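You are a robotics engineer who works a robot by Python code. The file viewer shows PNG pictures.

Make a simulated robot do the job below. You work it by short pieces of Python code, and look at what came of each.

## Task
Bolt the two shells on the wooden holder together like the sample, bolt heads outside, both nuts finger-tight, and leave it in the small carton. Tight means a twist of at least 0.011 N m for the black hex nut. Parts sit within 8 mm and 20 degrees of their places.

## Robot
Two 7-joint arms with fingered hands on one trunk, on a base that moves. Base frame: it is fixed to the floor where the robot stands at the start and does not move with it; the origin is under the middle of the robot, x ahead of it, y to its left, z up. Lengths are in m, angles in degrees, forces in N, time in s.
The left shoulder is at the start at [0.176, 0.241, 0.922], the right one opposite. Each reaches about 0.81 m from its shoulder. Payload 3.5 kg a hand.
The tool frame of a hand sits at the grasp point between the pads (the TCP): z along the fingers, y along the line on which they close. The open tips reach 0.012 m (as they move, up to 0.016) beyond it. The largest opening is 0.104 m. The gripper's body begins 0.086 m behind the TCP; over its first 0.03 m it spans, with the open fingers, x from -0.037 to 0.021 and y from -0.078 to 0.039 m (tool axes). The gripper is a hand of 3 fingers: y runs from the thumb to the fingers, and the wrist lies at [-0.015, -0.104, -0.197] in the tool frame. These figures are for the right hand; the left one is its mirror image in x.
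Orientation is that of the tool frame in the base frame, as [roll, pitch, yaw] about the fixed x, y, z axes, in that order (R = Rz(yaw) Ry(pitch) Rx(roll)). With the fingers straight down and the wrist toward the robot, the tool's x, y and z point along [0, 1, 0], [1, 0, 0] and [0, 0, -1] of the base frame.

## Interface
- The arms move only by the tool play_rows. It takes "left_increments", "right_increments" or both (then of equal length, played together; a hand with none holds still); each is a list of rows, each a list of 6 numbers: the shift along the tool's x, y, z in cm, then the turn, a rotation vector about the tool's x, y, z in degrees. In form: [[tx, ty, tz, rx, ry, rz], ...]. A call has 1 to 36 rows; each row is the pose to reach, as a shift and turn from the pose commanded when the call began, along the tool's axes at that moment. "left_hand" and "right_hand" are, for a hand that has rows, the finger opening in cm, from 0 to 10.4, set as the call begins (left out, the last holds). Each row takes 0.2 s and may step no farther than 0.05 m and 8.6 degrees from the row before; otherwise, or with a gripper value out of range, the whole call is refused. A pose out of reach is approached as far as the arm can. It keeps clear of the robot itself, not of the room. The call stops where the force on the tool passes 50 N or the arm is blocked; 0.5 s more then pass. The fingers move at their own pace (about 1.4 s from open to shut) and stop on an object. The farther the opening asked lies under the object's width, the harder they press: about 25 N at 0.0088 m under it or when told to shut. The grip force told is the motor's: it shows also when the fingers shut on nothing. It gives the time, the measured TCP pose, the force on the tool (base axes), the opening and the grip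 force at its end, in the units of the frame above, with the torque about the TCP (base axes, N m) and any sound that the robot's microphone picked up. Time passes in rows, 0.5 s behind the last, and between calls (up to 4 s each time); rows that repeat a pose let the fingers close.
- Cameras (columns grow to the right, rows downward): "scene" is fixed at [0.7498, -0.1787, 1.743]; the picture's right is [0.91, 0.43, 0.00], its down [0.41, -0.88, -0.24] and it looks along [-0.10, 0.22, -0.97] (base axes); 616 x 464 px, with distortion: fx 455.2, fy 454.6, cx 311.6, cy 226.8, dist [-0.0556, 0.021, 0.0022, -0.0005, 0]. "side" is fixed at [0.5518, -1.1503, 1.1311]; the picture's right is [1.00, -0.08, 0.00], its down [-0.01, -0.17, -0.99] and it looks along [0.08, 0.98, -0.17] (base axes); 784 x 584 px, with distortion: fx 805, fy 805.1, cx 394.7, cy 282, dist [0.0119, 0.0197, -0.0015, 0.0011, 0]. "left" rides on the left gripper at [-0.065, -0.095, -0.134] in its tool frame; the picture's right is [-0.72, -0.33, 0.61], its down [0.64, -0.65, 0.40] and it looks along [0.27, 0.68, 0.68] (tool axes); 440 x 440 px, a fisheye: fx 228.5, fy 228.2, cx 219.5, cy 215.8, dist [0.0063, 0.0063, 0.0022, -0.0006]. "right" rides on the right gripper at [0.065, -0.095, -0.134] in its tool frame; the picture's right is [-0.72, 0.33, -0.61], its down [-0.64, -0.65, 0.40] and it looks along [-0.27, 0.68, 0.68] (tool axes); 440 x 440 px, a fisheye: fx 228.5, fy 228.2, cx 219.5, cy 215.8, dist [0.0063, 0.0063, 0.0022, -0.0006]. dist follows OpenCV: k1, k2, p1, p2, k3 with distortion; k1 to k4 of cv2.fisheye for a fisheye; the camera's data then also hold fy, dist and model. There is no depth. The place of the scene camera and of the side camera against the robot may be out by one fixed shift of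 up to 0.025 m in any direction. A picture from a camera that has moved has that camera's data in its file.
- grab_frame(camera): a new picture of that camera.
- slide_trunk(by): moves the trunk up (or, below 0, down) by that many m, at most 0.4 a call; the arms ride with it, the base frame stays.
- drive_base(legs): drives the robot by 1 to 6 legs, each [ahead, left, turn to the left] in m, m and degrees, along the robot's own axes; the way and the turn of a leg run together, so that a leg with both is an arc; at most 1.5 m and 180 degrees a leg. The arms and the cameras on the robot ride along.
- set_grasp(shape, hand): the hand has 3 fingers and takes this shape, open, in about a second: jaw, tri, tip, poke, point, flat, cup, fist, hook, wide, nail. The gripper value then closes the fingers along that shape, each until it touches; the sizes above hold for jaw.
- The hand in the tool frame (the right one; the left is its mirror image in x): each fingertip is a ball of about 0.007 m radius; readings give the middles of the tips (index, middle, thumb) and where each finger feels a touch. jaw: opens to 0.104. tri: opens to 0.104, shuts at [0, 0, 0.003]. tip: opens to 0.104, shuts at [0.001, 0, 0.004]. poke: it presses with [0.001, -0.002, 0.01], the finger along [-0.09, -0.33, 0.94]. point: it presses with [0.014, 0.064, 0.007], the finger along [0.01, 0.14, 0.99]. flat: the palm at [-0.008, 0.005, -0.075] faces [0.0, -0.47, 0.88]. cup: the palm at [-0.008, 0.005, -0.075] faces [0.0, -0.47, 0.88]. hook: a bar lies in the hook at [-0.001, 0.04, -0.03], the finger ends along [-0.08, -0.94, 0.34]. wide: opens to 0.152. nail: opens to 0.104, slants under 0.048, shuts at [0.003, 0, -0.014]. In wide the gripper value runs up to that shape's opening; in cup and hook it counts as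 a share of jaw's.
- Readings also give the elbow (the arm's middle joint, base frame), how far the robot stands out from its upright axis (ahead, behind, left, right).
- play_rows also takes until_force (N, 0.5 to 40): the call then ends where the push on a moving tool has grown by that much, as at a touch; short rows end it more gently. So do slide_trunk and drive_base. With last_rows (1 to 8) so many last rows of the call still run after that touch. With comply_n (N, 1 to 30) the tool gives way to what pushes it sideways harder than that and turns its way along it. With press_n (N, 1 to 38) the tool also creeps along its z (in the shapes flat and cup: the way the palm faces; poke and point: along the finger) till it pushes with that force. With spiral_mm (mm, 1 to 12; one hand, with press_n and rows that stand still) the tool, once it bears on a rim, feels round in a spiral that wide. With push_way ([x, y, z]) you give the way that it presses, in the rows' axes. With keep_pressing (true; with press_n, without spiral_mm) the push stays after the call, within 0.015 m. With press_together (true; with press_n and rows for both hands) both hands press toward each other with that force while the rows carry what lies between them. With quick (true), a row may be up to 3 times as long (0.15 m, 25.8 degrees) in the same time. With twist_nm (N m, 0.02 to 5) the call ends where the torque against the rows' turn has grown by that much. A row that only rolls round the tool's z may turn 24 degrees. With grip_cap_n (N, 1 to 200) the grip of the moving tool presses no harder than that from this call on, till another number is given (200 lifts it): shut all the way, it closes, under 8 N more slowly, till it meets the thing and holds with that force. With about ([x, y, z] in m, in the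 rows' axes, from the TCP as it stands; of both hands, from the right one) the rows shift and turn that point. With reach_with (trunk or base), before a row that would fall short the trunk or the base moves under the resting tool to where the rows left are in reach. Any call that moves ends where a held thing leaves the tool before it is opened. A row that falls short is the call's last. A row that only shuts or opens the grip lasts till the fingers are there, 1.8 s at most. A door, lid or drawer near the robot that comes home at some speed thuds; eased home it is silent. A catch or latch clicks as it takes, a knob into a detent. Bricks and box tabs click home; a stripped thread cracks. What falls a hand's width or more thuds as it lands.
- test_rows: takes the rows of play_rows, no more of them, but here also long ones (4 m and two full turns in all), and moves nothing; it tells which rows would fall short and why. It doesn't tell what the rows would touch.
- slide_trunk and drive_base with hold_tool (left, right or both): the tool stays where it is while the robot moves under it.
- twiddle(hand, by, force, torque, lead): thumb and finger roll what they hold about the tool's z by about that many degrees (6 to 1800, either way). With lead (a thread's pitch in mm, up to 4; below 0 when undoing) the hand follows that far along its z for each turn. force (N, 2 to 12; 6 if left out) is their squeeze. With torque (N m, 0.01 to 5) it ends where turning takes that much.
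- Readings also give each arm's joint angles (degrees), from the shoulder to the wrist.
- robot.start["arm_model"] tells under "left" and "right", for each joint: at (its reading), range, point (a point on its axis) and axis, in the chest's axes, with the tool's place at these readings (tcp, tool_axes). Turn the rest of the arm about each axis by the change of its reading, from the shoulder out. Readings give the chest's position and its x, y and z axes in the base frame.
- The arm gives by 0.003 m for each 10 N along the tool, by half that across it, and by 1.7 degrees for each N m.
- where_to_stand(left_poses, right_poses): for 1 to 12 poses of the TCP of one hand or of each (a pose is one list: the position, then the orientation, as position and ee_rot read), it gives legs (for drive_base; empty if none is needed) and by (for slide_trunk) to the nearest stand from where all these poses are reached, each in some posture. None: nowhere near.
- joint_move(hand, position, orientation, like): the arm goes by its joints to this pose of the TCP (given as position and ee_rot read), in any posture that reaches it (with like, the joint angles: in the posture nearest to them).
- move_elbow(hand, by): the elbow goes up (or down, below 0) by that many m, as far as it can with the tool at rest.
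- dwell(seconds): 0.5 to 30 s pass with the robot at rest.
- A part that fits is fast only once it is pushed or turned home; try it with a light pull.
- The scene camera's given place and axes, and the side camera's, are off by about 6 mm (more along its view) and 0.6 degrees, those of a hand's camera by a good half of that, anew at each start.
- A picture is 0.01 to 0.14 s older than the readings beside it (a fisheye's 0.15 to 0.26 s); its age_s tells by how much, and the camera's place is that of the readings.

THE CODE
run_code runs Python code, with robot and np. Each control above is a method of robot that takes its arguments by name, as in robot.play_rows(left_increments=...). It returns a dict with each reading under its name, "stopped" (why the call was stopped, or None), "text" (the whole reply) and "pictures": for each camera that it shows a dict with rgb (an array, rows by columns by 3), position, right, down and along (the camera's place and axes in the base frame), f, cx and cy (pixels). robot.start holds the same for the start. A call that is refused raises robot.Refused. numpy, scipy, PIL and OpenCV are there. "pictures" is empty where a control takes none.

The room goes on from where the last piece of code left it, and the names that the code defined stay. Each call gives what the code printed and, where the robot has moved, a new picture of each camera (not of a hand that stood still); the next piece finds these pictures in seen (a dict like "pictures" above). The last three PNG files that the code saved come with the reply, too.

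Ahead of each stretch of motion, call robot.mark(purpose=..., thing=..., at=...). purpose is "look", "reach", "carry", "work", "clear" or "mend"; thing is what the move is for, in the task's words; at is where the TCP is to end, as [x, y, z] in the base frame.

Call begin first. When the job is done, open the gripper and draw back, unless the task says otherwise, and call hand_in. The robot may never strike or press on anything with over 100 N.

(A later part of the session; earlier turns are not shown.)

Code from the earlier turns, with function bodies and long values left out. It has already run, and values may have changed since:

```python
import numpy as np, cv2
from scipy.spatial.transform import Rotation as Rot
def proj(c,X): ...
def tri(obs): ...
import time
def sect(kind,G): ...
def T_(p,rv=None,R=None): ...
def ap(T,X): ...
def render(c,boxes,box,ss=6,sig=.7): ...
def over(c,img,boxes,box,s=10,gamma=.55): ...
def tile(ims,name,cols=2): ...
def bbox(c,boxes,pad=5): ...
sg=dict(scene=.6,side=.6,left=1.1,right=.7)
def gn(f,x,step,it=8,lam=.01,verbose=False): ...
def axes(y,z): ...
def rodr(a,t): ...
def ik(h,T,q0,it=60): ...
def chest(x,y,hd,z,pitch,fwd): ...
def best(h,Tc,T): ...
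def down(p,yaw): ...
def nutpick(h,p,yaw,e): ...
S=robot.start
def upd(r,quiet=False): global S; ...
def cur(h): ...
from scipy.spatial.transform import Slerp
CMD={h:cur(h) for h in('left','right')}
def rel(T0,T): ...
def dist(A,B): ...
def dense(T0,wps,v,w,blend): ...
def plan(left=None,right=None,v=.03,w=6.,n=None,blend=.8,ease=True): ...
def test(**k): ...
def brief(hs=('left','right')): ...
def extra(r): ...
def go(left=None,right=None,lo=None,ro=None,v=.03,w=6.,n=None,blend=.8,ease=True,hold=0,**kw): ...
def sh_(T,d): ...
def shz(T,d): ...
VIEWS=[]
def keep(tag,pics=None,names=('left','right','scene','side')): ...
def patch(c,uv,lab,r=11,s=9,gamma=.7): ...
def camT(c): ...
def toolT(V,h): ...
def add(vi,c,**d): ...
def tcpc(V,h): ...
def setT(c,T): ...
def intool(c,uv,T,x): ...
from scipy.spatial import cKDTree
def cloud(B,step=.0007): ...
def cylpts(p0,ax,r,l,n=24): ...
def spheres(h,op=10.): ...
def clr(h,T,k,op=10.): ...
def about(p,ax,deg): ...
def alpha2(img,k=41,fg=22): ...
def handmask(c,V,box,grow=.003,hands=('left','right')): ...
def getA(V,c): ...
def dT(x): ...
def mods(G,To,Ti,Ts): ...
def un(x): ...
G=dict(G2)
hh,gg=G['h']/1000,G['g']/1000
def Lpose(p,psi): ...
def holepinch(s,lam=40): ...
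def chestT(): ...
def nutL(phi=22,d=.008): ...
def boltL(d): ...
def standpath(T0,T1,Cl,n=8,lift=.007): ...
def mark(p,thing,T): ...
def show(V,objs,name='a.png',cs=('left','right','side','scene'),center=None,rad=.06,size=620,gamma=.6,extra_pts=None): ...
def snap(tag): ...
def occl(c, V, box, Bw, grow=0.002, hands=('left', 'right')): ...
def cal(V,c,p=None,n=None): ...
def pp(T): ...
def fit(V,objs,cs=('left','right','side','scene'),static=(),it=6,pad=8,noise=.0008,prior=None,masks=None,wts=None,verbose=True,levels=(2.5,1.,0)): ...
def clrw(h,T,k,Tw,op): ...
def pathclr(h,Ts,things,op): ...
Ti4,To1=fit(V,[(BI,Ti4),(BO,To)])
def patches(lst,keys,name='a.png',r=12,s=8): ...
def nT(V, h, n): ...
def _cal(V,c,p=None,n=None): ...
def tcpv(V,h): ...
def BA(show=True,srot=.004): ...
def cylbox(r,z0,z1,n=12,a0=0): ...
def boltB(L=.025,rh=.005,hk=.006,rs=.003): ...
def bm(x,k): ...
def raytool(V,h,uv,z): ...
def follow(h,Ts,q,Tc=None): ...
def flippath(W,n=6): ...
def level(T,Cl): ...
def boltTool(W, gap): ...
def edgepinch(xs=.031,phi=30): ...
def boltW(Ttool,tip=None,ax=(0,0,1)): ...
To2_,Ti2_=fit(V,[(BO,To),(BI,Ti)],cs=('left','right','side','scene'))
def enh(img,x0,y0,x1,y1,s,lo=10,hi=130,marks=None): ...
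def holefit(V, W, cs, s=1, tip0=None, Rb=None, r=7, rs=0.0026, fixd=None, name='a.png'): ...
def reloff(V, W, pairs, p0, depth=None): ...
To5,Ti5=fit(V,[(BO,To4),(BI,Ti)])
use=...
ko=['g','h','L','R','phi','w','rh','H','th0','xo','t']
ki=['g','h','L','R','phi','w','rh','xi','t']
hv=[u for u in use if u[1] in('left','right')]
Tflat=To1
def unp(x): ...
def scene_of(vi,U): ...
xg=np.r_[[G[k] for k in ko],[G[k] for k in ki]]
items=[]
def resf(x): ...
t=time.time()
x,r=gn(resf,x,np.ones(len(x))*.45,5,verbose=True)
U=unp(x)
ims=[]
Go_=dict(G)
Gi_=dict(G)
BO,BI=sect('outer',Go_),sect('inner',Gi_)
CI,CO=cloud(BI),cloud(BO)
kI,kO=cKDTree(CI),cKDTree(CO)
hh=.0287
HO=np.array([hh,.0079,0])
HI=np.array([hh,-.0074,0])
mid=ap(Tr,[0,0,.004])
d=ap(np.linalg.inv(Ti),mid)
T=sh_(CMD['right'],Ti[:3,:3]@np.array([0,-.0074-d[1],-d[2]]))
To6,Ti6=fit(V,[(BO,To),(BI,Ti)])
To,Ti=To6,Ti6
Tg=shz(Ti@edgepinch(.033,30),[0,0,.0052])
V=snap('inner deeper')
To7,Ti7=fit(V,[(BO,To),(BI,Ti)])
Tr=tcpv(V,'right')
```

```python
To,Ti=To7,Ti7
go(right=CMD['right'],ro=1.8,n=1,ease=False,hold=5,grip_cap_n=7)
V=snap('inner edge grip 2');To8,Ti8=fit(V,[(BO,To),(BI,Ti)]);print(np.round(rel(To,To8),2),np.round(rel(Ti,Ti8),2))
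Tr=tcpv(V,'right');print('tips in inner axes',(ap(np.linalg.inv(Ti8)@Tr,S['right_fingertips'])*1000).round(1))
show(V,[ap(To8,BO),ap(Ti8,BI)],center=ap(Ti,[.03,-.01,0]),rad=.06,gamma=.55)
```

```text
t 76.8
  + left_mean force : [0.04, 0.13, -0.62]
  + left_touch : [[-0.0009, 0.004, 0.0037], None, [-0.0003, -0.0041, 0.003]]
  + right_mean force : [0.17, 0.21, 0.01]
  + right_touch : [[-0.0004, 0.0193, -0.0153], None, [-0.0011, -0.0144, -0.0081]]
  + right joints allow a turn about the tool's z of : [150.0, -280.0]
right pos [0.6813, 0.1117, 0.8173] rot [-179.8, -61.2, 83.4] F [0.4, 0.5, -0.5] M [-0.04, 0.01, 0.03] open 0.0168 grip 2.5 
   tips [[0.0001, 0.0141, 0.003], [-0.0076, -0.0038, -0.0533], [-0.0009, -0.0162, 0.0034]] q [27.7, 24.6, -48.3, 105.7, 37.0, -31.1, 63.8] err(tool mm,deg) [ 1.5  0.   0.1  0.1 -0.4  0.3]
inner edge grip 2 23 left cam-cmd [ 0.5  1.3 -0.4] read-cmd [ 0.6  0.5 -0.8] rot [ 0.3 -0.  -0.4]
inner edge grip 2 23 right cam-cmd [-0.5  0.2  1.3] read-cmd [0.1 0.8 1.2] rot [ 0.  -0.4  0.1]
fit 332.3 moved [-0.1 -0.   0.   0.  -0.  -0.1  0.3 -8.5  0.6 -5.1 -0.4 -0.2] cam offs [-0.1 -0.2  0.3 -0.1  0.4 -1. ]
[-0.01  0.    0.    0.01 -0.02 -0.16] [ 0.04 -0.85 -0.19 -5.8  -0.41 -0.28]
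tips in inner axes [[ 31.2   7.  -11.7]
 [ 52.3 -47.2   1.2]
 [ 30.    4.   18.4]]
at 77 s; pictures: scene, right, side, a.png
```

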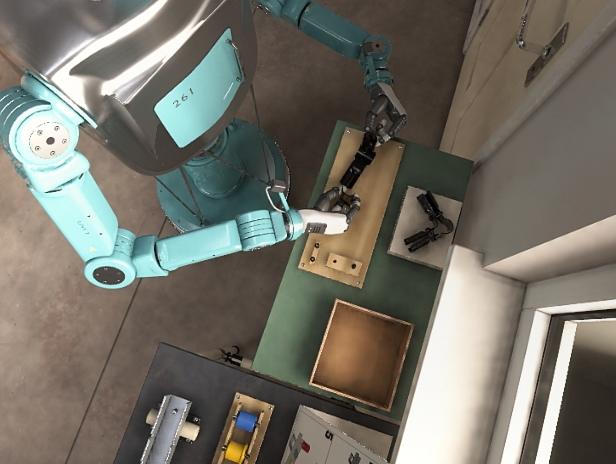

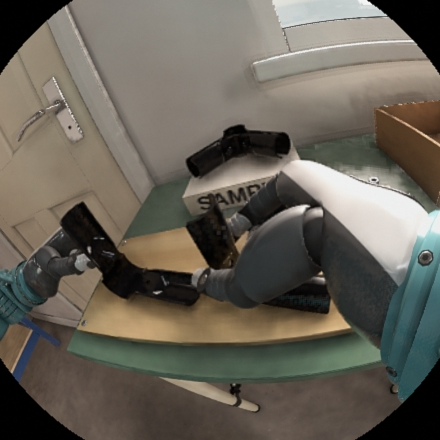

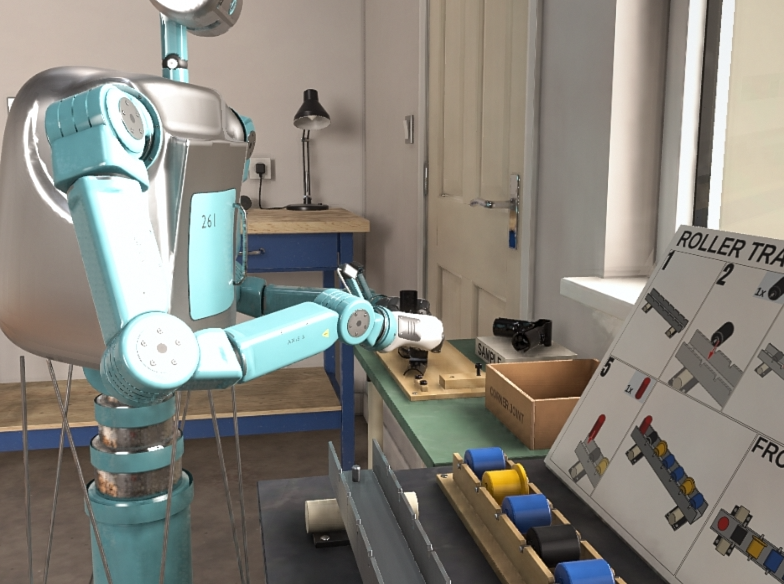

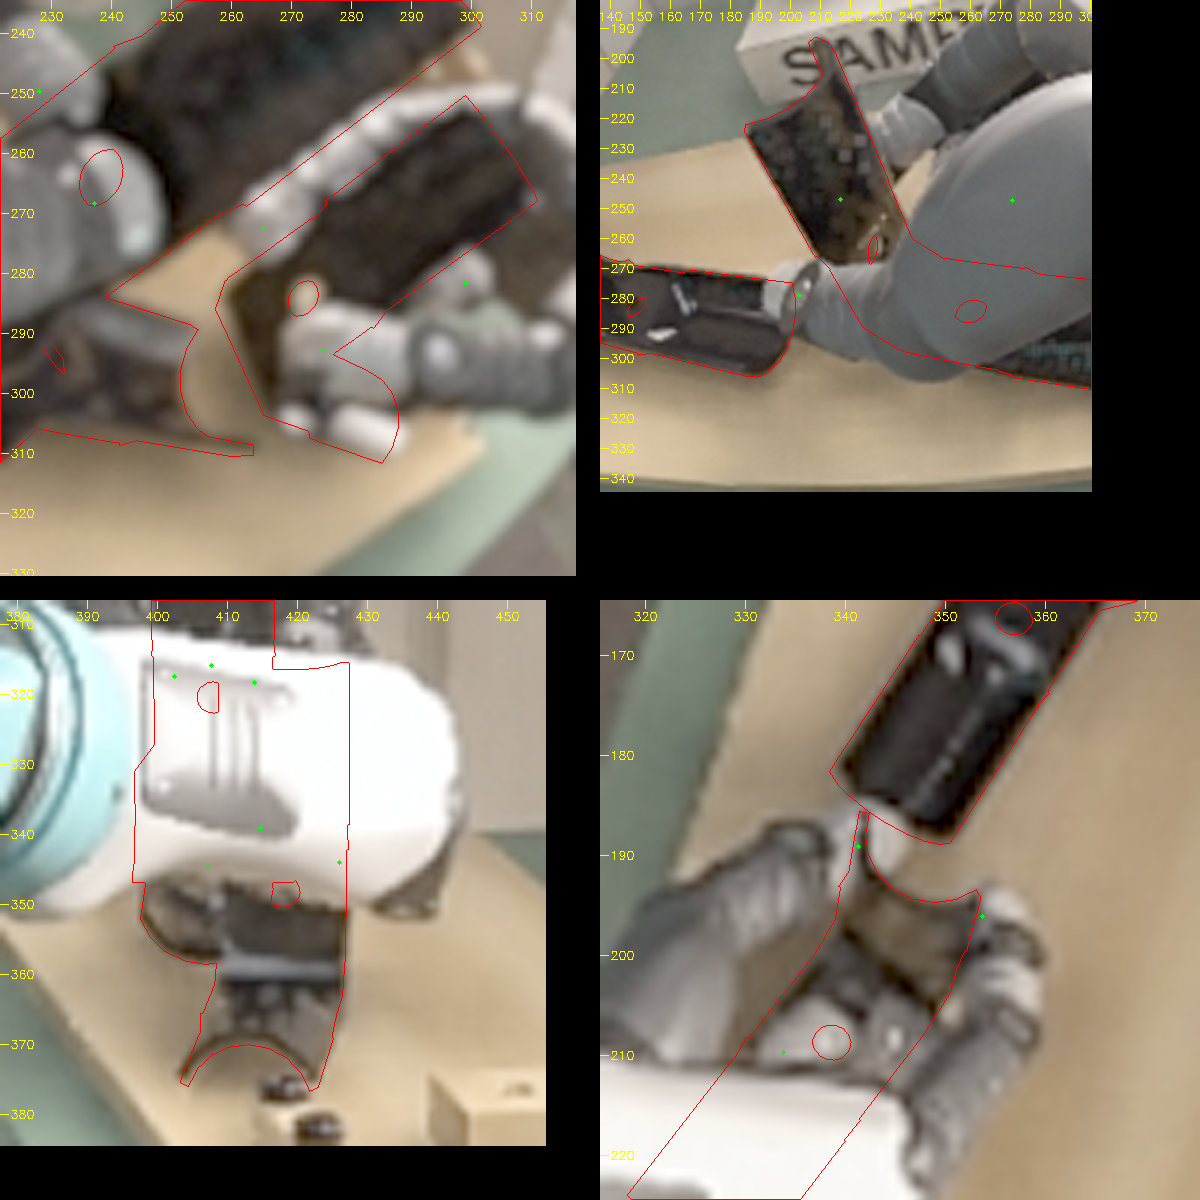

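```python
To,Ti=To8,level(Ti8,CI)
def toppinch(lam=12,depth=.008):
    l=np.radians(lam);z=np.array([-np.cos(l),0,-np.sin(l)]);return T_(np.array([.0818-depth,-.0148,0])-.004*z,R=axes([0,1,0],z))
Tt=Ti@toppinch();Th=sh_(Tt,[0,0,.028])
sl=Slerp([0,1],Rot.from_matrix([CMD['right'][:3,:3],Th[:3,:3]]))
w0=shz(CMD['right'],[0,0,-.036]);w1=T_(w0[:3,3]+[0,-.006,.03],R=sl(.35).as_matrix());w2=T_(Th[:3,3]+[0,-.018,.004],R=sl(.8).as_matrix())
wr=[w0,w1,w2,Th];Pn=plan(right=wr,v=.015,w=7,blend=.6)['right'];print(len(Pn))
pathclr('right',[CMD['right']]+Pn,[('inner',kI,Ti),('outer',kO,To)],42)
o=test(right=wr+[Tt],v=.015,w=7,blend=.6)
print([clrw('right',sh_(Tt,[0,0,d]),kI,Ti,14) for d in(0,.004,.008,.012)])
```

```text
22
inner [6.8, 8.4, 7.0, 5.9, 12.0, 13.8, 12.8, 11.7, 10.3, 8.9, 7.2, 6.4, 7.1, 9.1, 11.9, 15.0, 18.2, 20.7, 20.4, 20.3, 21.2, 22.1, 22.7]
outer [15.2, 18.4, 24.9, 34.7, 47.0, 54.5, 59.5, 64.7, 70.1, 73.9, 77.1, 79.3, 81.3, 83.4, 85.6, 87.8, 89.9, 91.2, 88.5, 84.7, 82.0, 80.3, 79.5]
holder [20.5, 22.0, 25.2, 29.9, 35.9, 40.4, 44.1, 48.0, 52.0, 56.3, 60.5, 64.2, 67.9, 72.0, 76.2, 80.8, 85.6, 89.9, 91.0, 91.2, 91.4, 91.5, 91.5]
24 every row is in reach
right fingertips at the last pose, as now bent (base frame): [[0.682, 0.107, 0.858], [0.675, 0.091, 0.915], [0.676, 0.078, 0.858]]
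[5.2, 5.5, 6.0, 6.6]
at 77 s; pictures: scene, side
```

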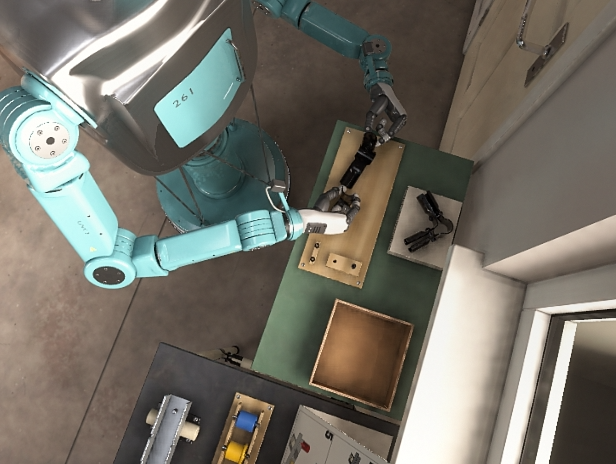

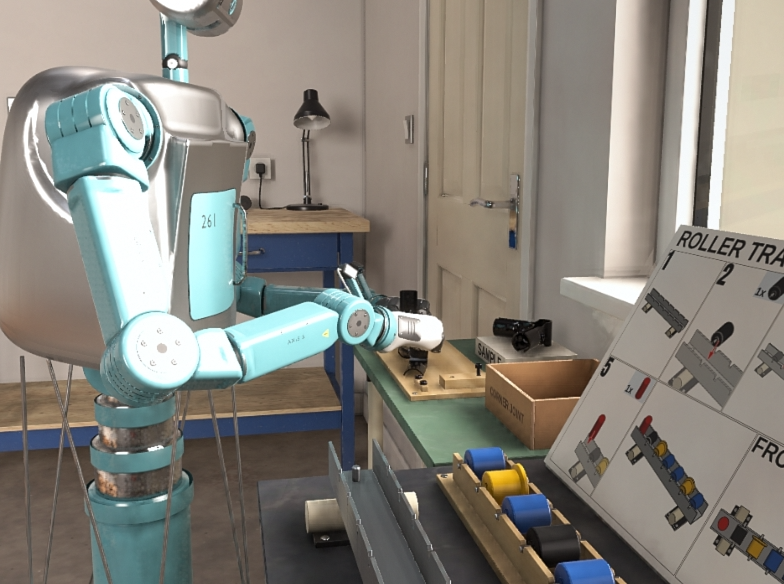

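```python
mark('mend','inner shell',Tt)
go(right=CMD['right'],ro=4.3,n=1,ease=False)
go(right=wr,v=.015,w=7,blend=.6,hold=1)
V=snap('over inner');To9,Ti9=fit(V,[(BO,To),(BI,Ti)]);print(np.round(rel(To,To9),2),np.round(rel(Ti,Ti9),2))
print('right true-cmd',((tcpv(V,'right')-CMD['right'])[:3,3]*1000).round(1))
show(V,[ap(To9,BO),ap(Ti9,BI)],center=ap(To,[.03,-.06,0]),rad=.1,gamma=.55)
```

```text
t 78.3
  + left_mean force : [0.08, -0.01, -0.31]
  + left_touch : [[-0.0015, 0.0037, 0.0039], None, [-0.0009, -0.0055, 0.0032]]
  + right_mean force : [-0.09, 0.0, 0.23]
  + right joints allow a turn about the tool's z of : [150.0, -280.0]
right pos [0.6812, 0.1115, 0.8173] rot [-179.8, -61.2, 83.4] F [0.5, -0.3, 1.2] M [0.01, 0.01, 0.0] open 0.0416 grip 0.0 
   tips [[0.0004, 0.0281, 0.004], [-0.009, -0.0041, -0.0475], [0.0001, -0.0301, 0.0032]] q [27.7, 24.7, -48.3, 105.7, 37.0, -31.0, 63.8] err(tool mm,deg) [ 1.4 -0.1 -0.1  0.1 -0.4  0.3]
t 83.1
  + left_touch : [[-0.0006, 0.0046, 0.0043], None, [-0.0002, -0.005, 0.0016]]
  + right joints allow a turn about the tool's z of : [100.0, -160.0]
right pos [0.6791, 0.0935, 0.8885] rot [-179.9, 12.1, 168.3] F [-1.1, -0.5, -0.5] M [0.01, -0.01, 0.01] open 0.0418 grip 0.1 
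   tips [[0.0004, 0.0281, 0.004], [-0.009, -0.0041, -0.0475], [0.0001, -0.0301, 0.0032]] q [80.4, 24.3, -78.5, 106.0, 70.6, -59.3, -14.9] err(tool mm,deg) [-0.9 -0.2  0.4  0.1 -0.1 -0.1]
over inner 24 left cam-cmd [ 0.5  1.3 -0.4] read-cmd [ 0.6  0.5 -0.8] rot [ 0.3 -0.  -0.4]
over inner 24 right cam-cmd [-0.  -0.5 -0.2] read-cmd [ 0.9 -0.4 -0.2] rot [ 0.1 -0.  -0. ]
fit 373.3 moved [-0.9  0.6 -0.1  0.6  0.1 -0.2  0.1 -3.   0.  -5.7  0.1 -0.7] cam offs [ 0.1 -0.  -0.4  0.3  0.1  0.1]
[-0.08  0.07  0.01  0.72  0.09 -0.23] [ 0.04 -0.29 -0.26 -6.49  0.06 -0.8 ]
right true-cmd [ 0.3 -0.5 -0.1]
at 83 s; pictures: scene, right, side, a.png
```

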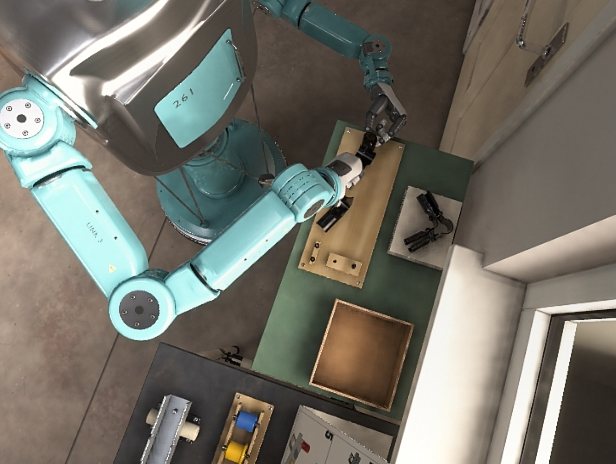

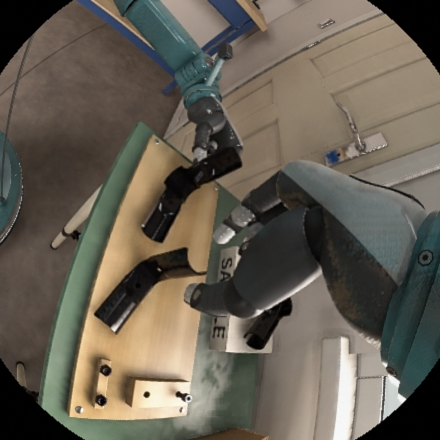

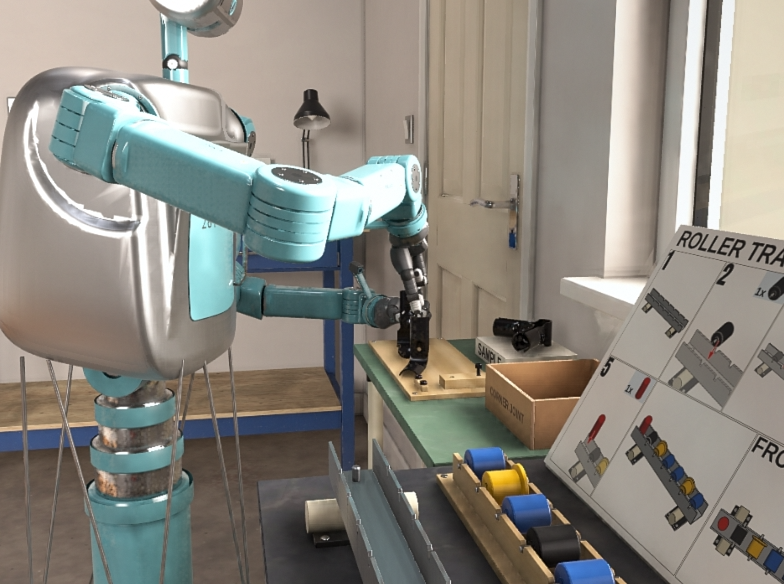

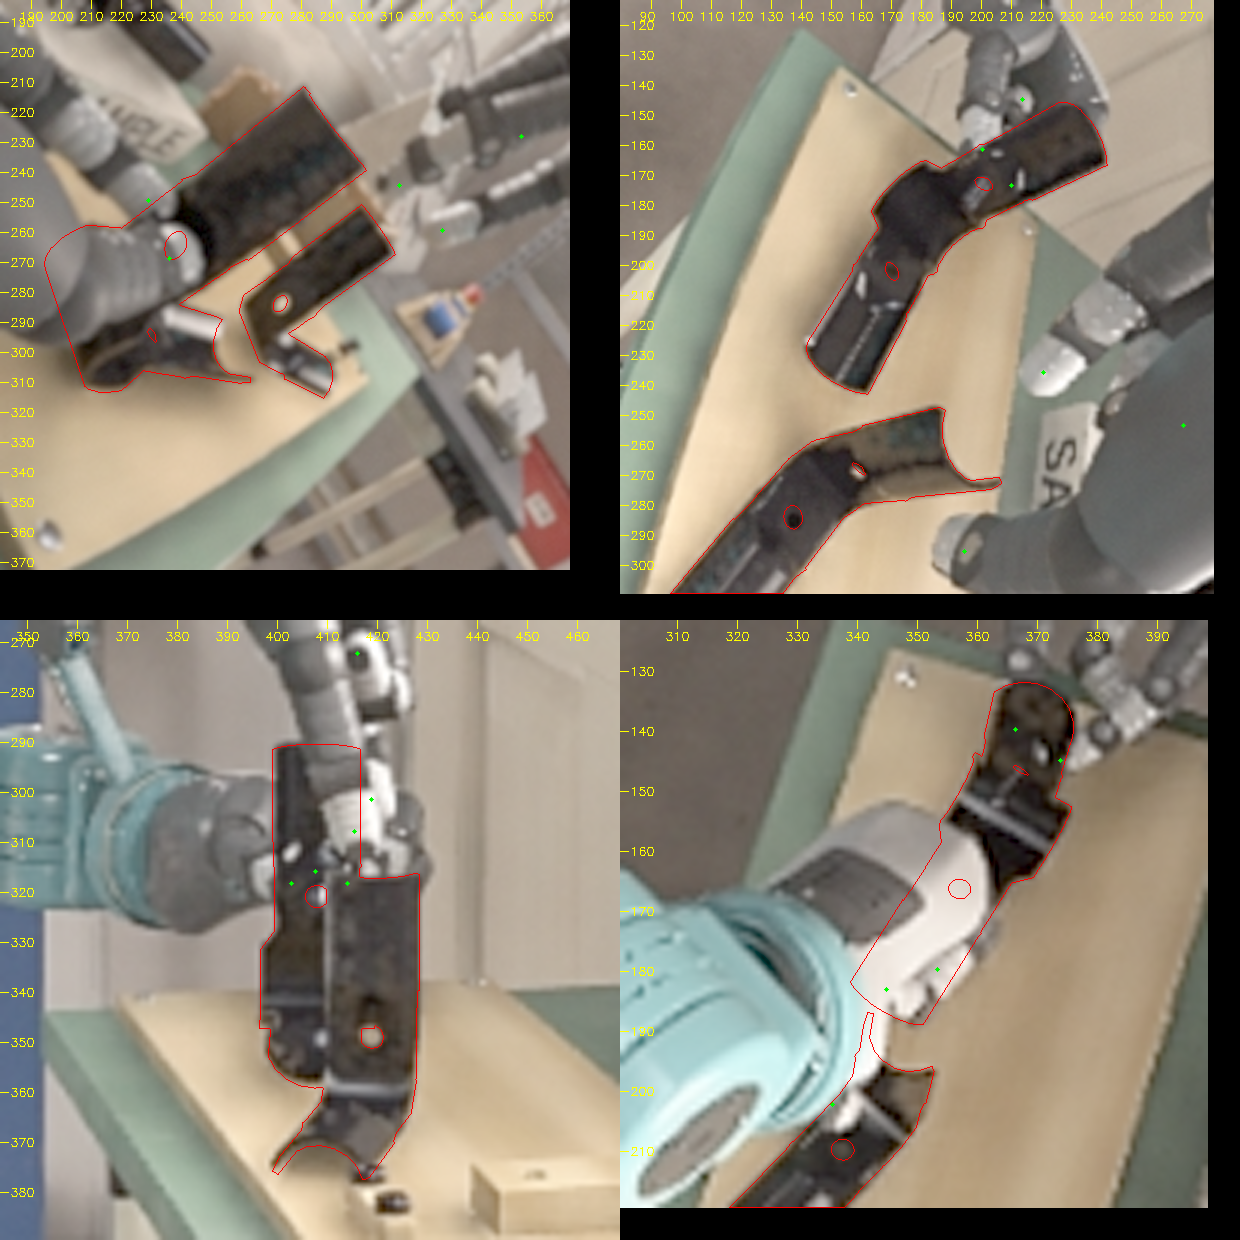

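```python
To,Ti=To9,Ti9
Tt=Ti@toppinch(depth=.009);mark('reach','inner shell',Tt)
go(right=[sh_(Tt,[0,0,.018]),Tt],ro=1.6,v=.008,w=3,blend=.5)
go(right=Tt,ro=0,n=1,ease=False,hold=5,grip_cap_n=9)
V=snap('inner top grip');To10,Ti10=fit(V,[(BO,To),(BI,Ti)]);print(np.round(rel(To,To10),2),np.round(rel(Ti,Ti10),2))
print('tips in inner axes',(ap(np.linalg.inv(Ti10)@tcpv(V,'right'),S['right_fingertips'])*1000).round(1))
show(V,[ap(To10,BO),ap(Ti10,BI)],center=ap(To,[.03,-.07,0]),rad=.1,gamma=.55)
```

```text
t 85.0
  + left_touch : [[-0.0009, 0.0048, 0.0046], None, [-0.0014, -0.0056, 0.0026]]
  + right joints allow a turn about the tool's z of : [100.0, -170.0]
right pos [0.6783, 0.09, 0.8608] rot [179.4, 11.8, 161.8] F [0.0, 0.6, -0.8] M [0.03, -0.02, 0.01] open 0.0171 grip 0.2 
   tips [[-0.0003, 0.0137, 0.0038], [-0.009, -0.0041, -0.0475], [-0.0006, -0.0158, 0.0026]] q [76.5, 25.1, -79.8, 107.1, 61.8, -57.3, -6.8] err(tool mm,deg) [-0.1 -0.1 -0.9  0.2  0.1 -0.3]
t 87.2
  + left_mean force : [0.01, 0.14, -0.55]
  + left_touch : [[-0.0009, 0.005, 0.0042], None, [-0.001, -0.0055, 0.0026]]
  + right_mean force : [0.01, 0.08, 0.2]
  + right_touch : [[0.0006, 0.0011, 0.0043], None, [0.0021, -0.0013, 0.0019]]
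  + right joints allow a turn about the tool's z of : [100.0, -170.0]
right pos [0.6783, 0.09, 0.8607] rot [179.4, 11.8, 161.8] F [-0.5, 0.4, 0.4] M [-0.01, -0.01, 0.01] open 0.0021 grip 8.8 
   tips [[0.0026, 0.005, 0.0045], [-0.0093, -0.0025, -0.0578], [0.0005, -0.0068, 0.0016]] q [76.5, 25.2, -79.8, 107.1, 61.8, -57.3, -6.8] err(tool mm,deg) [-0.1 -0.1 -0.8  0.2  0.1 -0.3]
inner top grip 25 left cam-cmd [ 0.5  1.3 -0.4] read-cmd [ 0.7  0.5 -0.8] rot [ 0.3 -0.  -0.4]
inner top grip 25 right cam-cmd [-0.7  1.1  0.1] read-cmd [-0.1 -0.1  0.8] rot [ 0.1  0.1 -0.2]
fit 278.4 moved [ 0.3  1.   0.2 -0.4 -0.2  0.1 -0.7  0.5  0.9 15.3  2.9  1.5] cam offs [ 0.3  0.1 -0.2  0.4 -0.3 -0.3]
[ 0.03  0.1   0.01 -0.45 -0.2   0.12] [-0.12 -0.15  0.92 17.55  3.37  1.74]
tips in inner axes [[ 72.6 -10.8   0.9]
 [135.6 -18.8   8.2]
 [ 75.5 -22.6   3.3]]
at 87 s; pictures: scene, right, side, a.png
```

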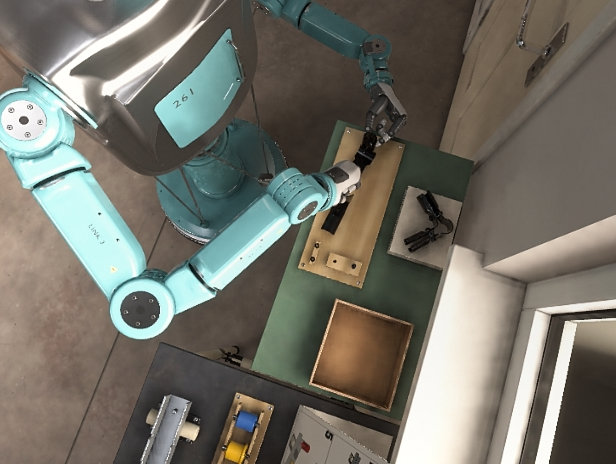

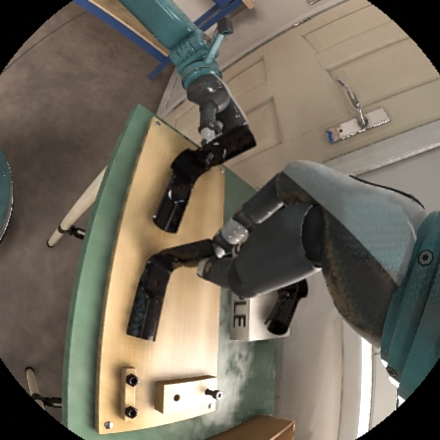

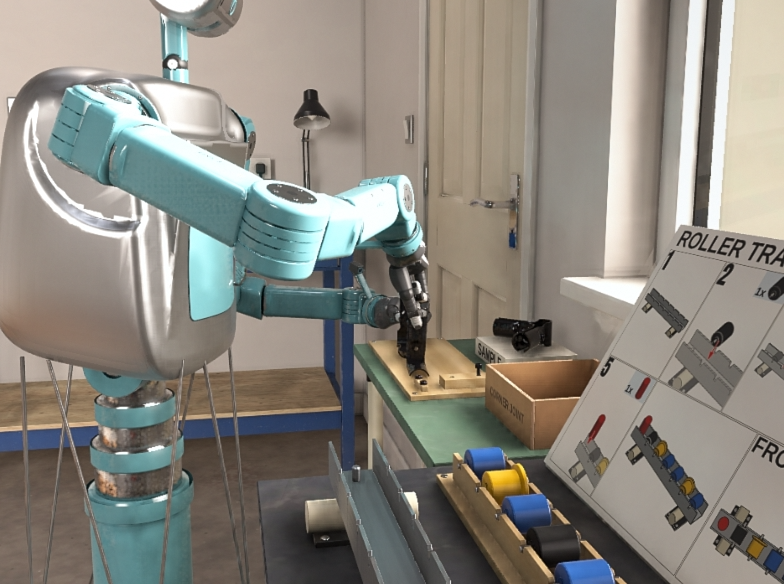

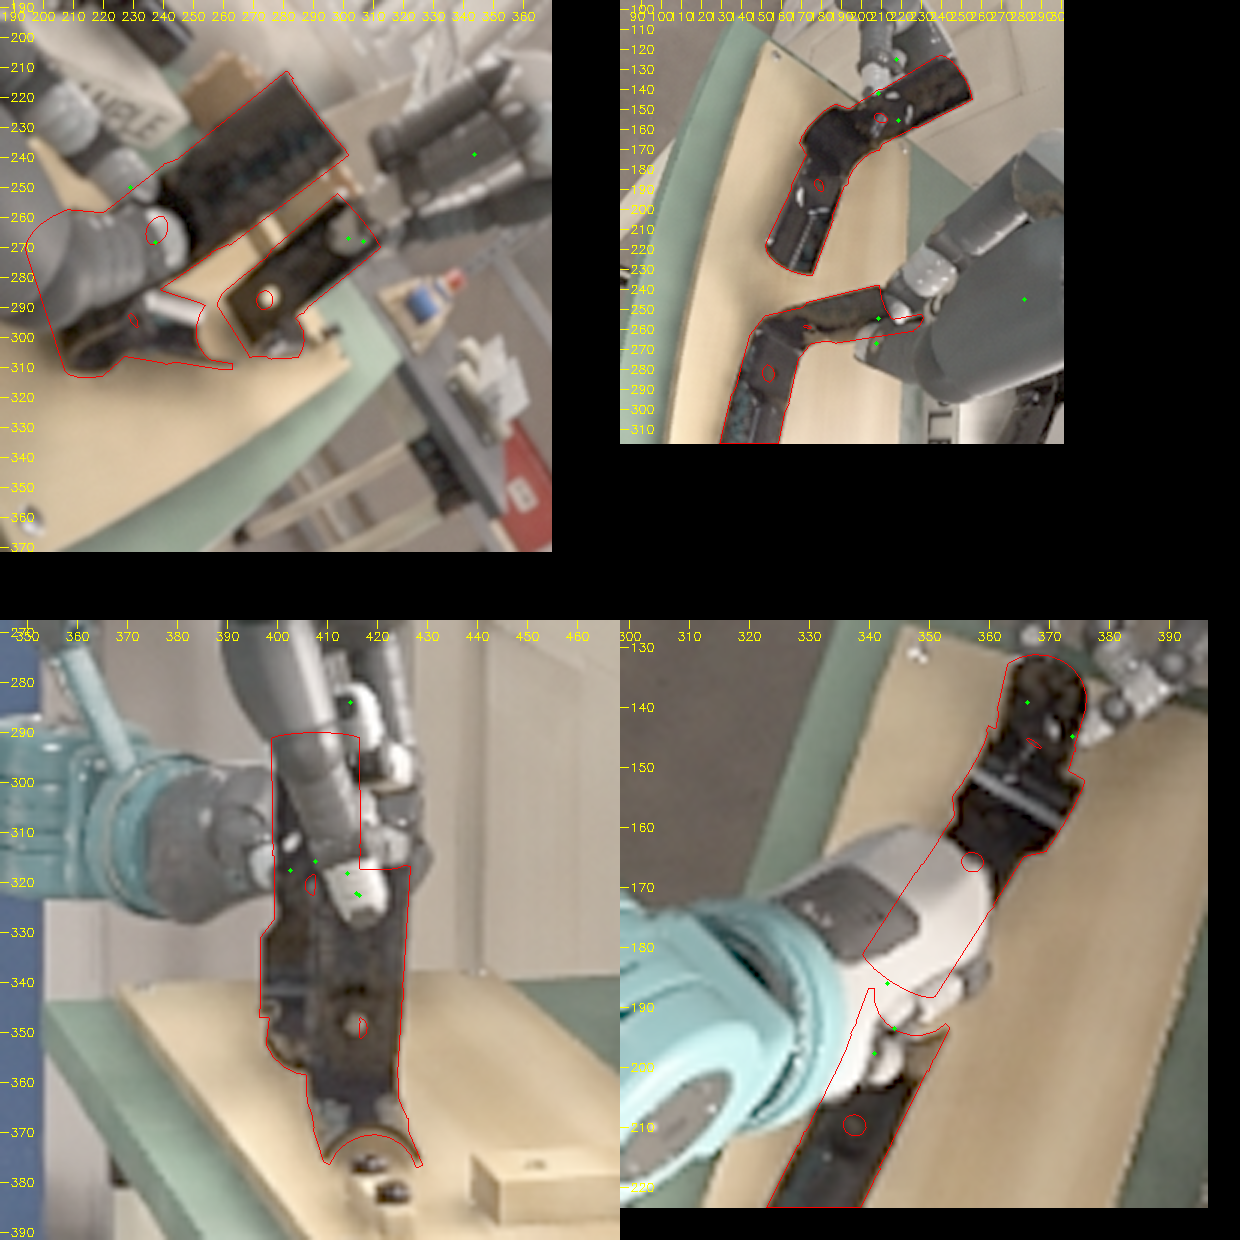

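```python
To=level(To10,CO);Ti=Ti10;Gi=np.linalg.inv(CMD['right'])@Ti
Wt=To@T_([.003,-.045,0],[0,0,0]);T=Wt@np.linalg.inv(Gi);T1=sh_(CMD['right'],[0,0,.026])
mark('carry','inner shell',T);go(right=[T1,T],v=.012,w=4,blend=.8,hold=2)
V=snap('inner lifted');To11,Ti11=fit(V,[(BO,To10),(BI,Wt)]);print(np.round(rel(To,To11),2),np.round(rel(Wt,Ti11),2))
print('tips in inner axes',(ap(np.linalg.inv(Ti11)@tcpv(V,'right'),S['right_fingertips'])*1000).round(1))
show(V,[ap(To11,BO),ap(Ti11,BI)],center=ap(To,[.03,-.05,0]),rad=.09,gamma=.55)
```

```text
t 89.8
  + left_mean force : [-0.02, -0.21, -0.32]
  + left_touch : [[-0.001, 0.005, 0.0046], None, [0.0, -0.0059, 0.0022]]
  + right_mean force : [-0.06, 0.19, -0.92]
  + right_touch : [[0.0006, 0.0015, 0.0043], None, [0.0011, -0.0009, 0.0018]]
  + right joints allow a turn about the tool's z of : [80.0, -130.0]
right pos [0.6689, 0.1516, 0.8837] rot [177.5, 14.9, 155.4] F [-0.5, -0.6, -1.0] M [0.03, -0.01, -0.01] open 0.0021 grip 8.7 
   tips [[0.0026, 0.005, 0.0045], [-0.0091, -0.0021, -0.0587], [0.0005, -0.0068, 0.0016]] q [77.3, 15.2, -80.9, 110.0, 47.5, -64.5, 11.9] err(tool mm,deg) [-1.8 -0.5  0.1 -0.2  0.1 -0.2]
inner lifted 26 left cam-cmd [ 0.6  1.3 -0.5] read-cmd [ 0.7  0.5 -0.9] rot [ 0.3 -0.  -0.4]
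inner lifted 26 right cam-cmd [ 0.8 -0.6  1.4] read-cmd [ 1.4 -1.2  0.3] rot [-0.1  0.1 -0.2]
fit 525.8 moved [ 0.6 -1.4 -0.2 -0.5 -0.1 -0.1  3.2 -1.3  1.5  0.2  1.6 -0.9] cam offs [ 0.1  0.5  0.5  0.1 -0.1 -0.4]
[ 0.11 -0.12 -0.05 -0.58 -0.36 -0.36] [ 0.37 -0.09  0.23  0.28  1.8  -1.02]
tips in inner axes [[ 70.5  -9.9  -0.4]
 [134.1 -16.4   9.3]
 [ 73.5 -21.6   2.1]]
at 90 s; pictures: scene, right, side, a.png
```

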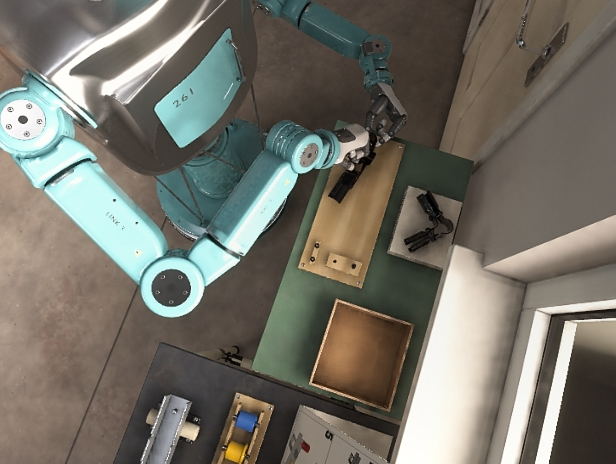

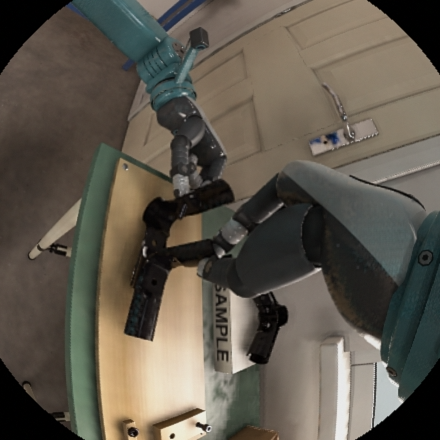

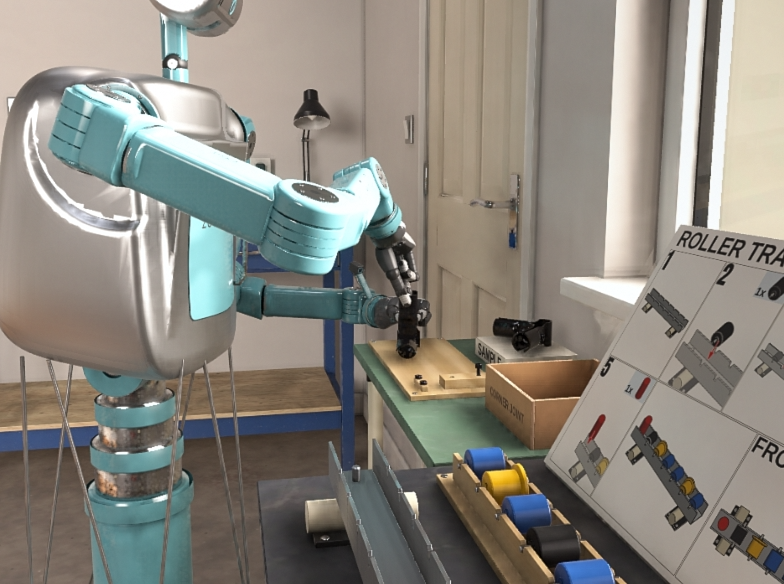

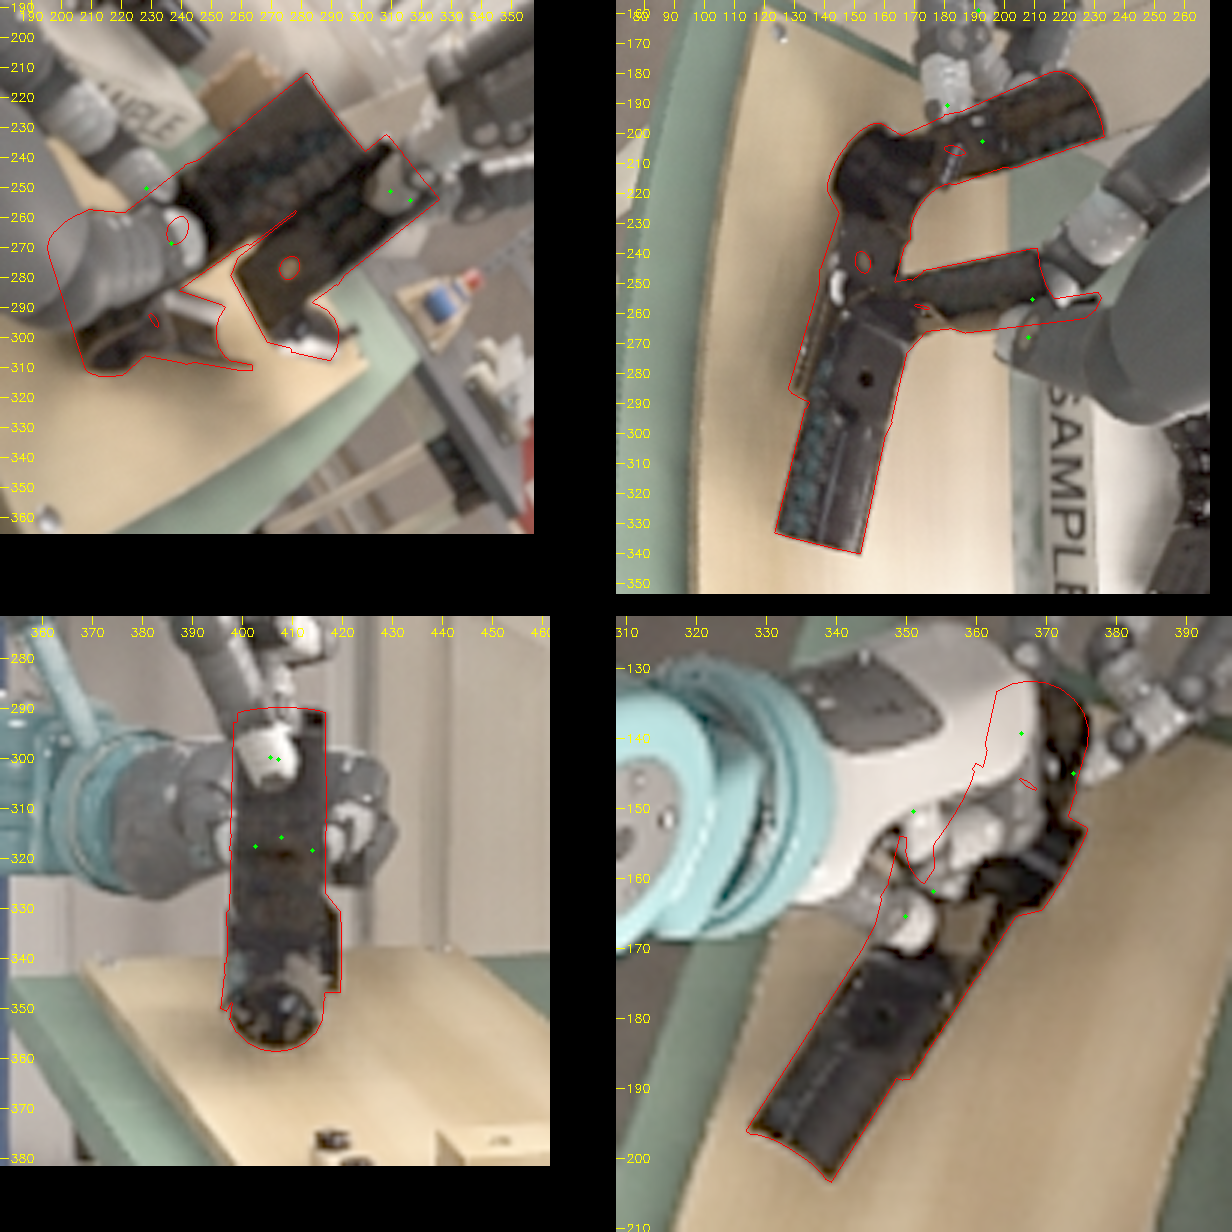

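```python
print([raytool(V,'left',(248.7,265.9),z) for z in(30,31,32)])
TIP=np.array([-.0002,.0004,.031]);Tl=tcpv(V,'left');cr=cal(V,'right');cl=cal(V,'left')
bw=boltW(Tl);mk=proj(cr,ap(bw,[[0,0,z] for z in(.0245,.018,.012,.006)]));print(mk.round(1),proj(cr,ap(Ti11,HI)),proj(cl,ap(Ti11,HI)))
tile([enh(V['right']['rgb'],168,196,198,226,22,5,110,marks=mk),enh(V['right']['rgb'],158,243,188,273,22,5,130,marks=proj(cr,ap(Ti11,HI))),enh(V['left']['rgb'],262,262,292,292,22,5,130,marks=proj(cl,ap(Ti11,HI))),
      enh(VIEWS[20]['right']['rgb'],84,238,114,268,22,5,110,marks=proj(cal(VIEWS[20],'right'),ap(boltW(tcpv(VIEWS[20],'left')),[[0,0,z] for z in(.0245,.018,.012,.006)])))],'a.png')
```

```text
[array([ 0.2,  0.6, 30. ]), array([ 0.6,  1.2, 31. ]), array([ 1. ,  1.8, 32. ])]
[[182.5 218.7]
 [183.8 213.3]
 [185.  208.5]
 [186.2 203.8]] [[172.57300974 257.86118827]] [[276.04375865 276.7860807 ]]
at 90 s; pictures: a.png
```

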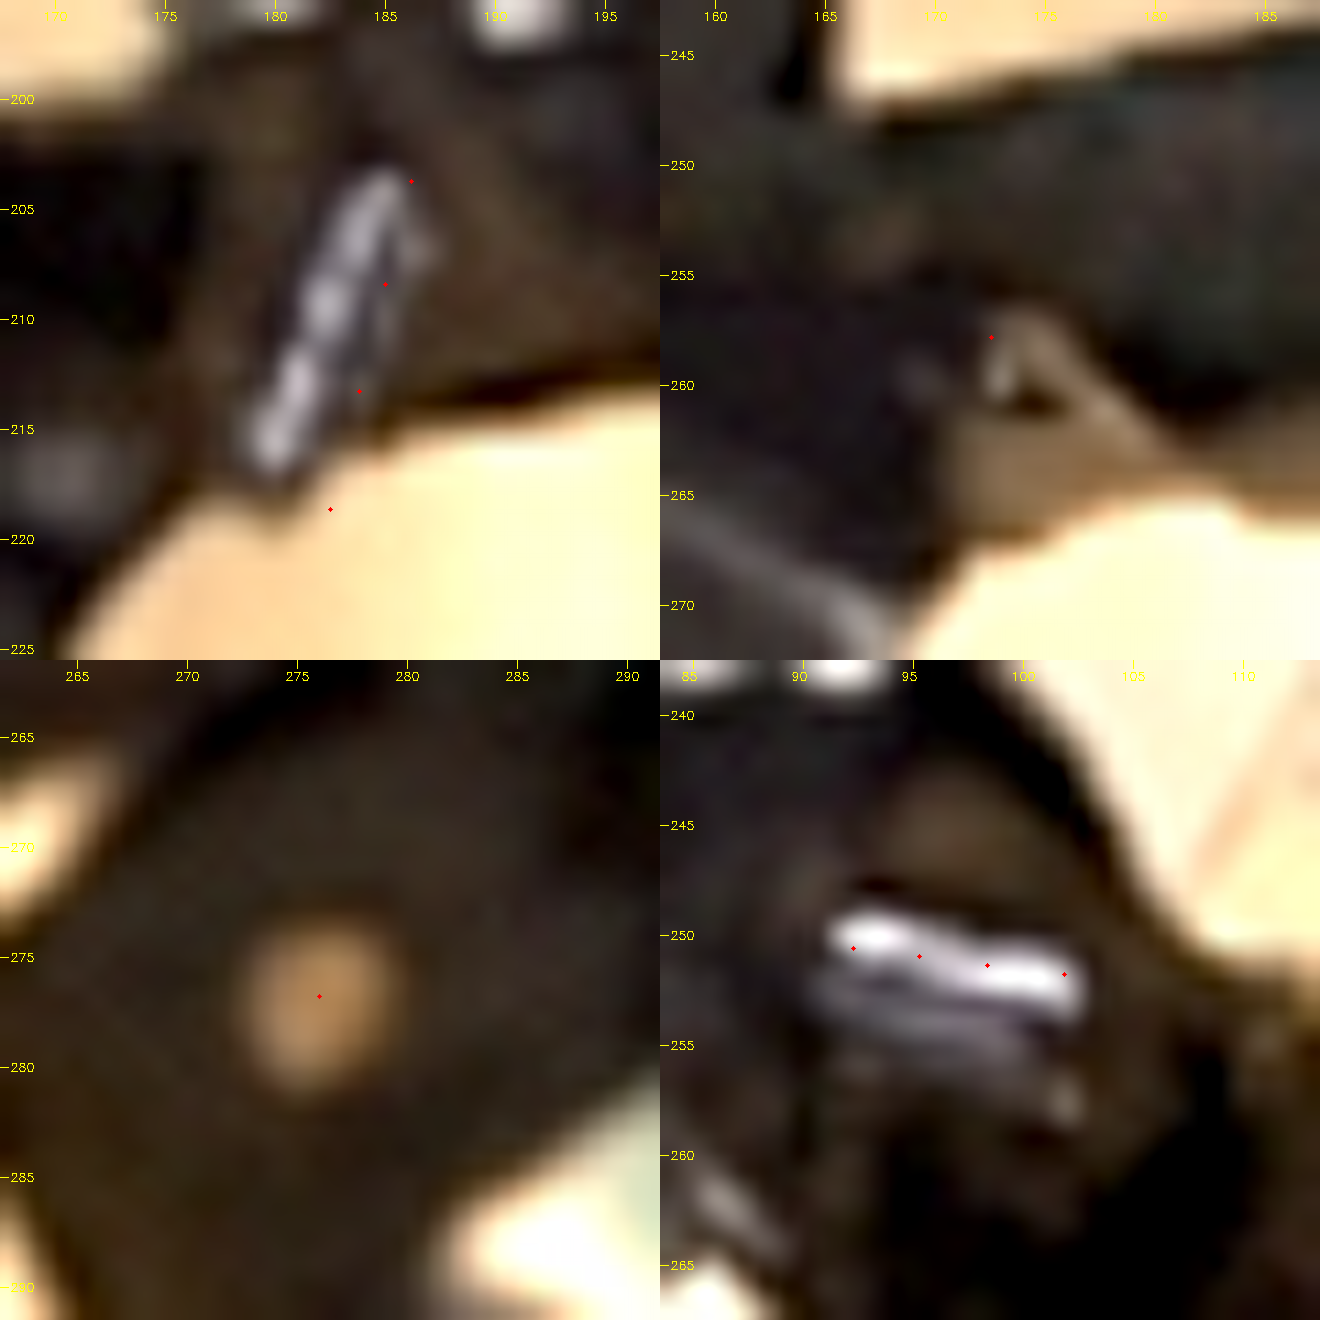

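```python
# refit camera offsets of the views against one and the same outer pose
def camfit(V,h,static):
    fit(V,[],cs=(h,),static=static,verbose=False,levels=(1.,0)) if False else None
Toi=np.linalg.inv(To11)
c20=cal(VIEWS[20],'right');c26=cal(V,'right');c25=cal(VIEWS[25],'right');c24=cal(VIEWS[24],'right')
X,r=tri([(c20,np.array((101.5,253.6))),(c26,np.array((180.3,217.0))),(cl,np.array((248.7,265.9)))]);print('tip',(ap(Toi,X)*1000).round(1),r,(ap(np.linalg.inv(Tl),X)*1000).round(1))
X2,r=tri([(c26,np.array((180.3,217.0))),(cl,np.array((248.7,265.9)))]);print('tip',(ap(Toi,X2)*1000).round(1),r,(ap(np.linalg.inv(Tl),X2)*1000).round(1))
X3,r=tri([(c20,np.array((91.5,251.7))),(c26,np.array((183.7,205.5)))]);print('root',(ap(Toi,X3)*1000).round(1),r,(ap(np.linalg.inv(Tl),X3)*1000).round(1))
print('inner hole',(ap(Toi@Ti11,HI)*1000).round(1),'in left tool',(ap(np.linalg.inv(Tl)@Ti11,HI)*1000).round(1),raytool(V,'left',(276.1,277.1),ap(np.linalg.inv(Tl)@Ti11,HI)[2]*1000))
print('outer hole in left tool',(ap(np.linalg.inv(Tl)@To11,HO)*1000).round(1),'tool z in outer',(Toi[:3,:3]@Tl[:3,2]).round(3))
tile([enh(VIEWS[24]['side']['rgb'],396,308,422,334,22,5,200,marks=proj(cal(V,'side'),[X,X2,X3])),enh(VIEWS[24]['right']['rgb'],184,162,214,192,20,5,130,marks=proj(c24,[X,X2,X3]))],'a.png')
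```

```text
tip [29.4 -6.5 -0.7] [array([-0.5, -0.4]), array([1. , 0.5]), array([-0.5,  1.5])] [ 1.2 -0.5 29.7]
tip [29.8 -6.3 -0.5] [array([1.2, 0.1]), array([-0.2,  1.3])] [ 0.7 -0.7 29.4]
root [32.3  5.6  1.8] [array([-0. ,  0.4]), array([0.4, 0.1])] [-1.8 -2.9 17.5]
inner hole [ 34.4 -52.4   1.2] in left tool [-3.5 -3.  75.5] [-3.4 -3.3 75.5]
outer hole in left tool [ 1.8 -1.  15.3] tool z in outer [ 0.006 -1.    -0.013]
at 90 s; pictures: a.png
```

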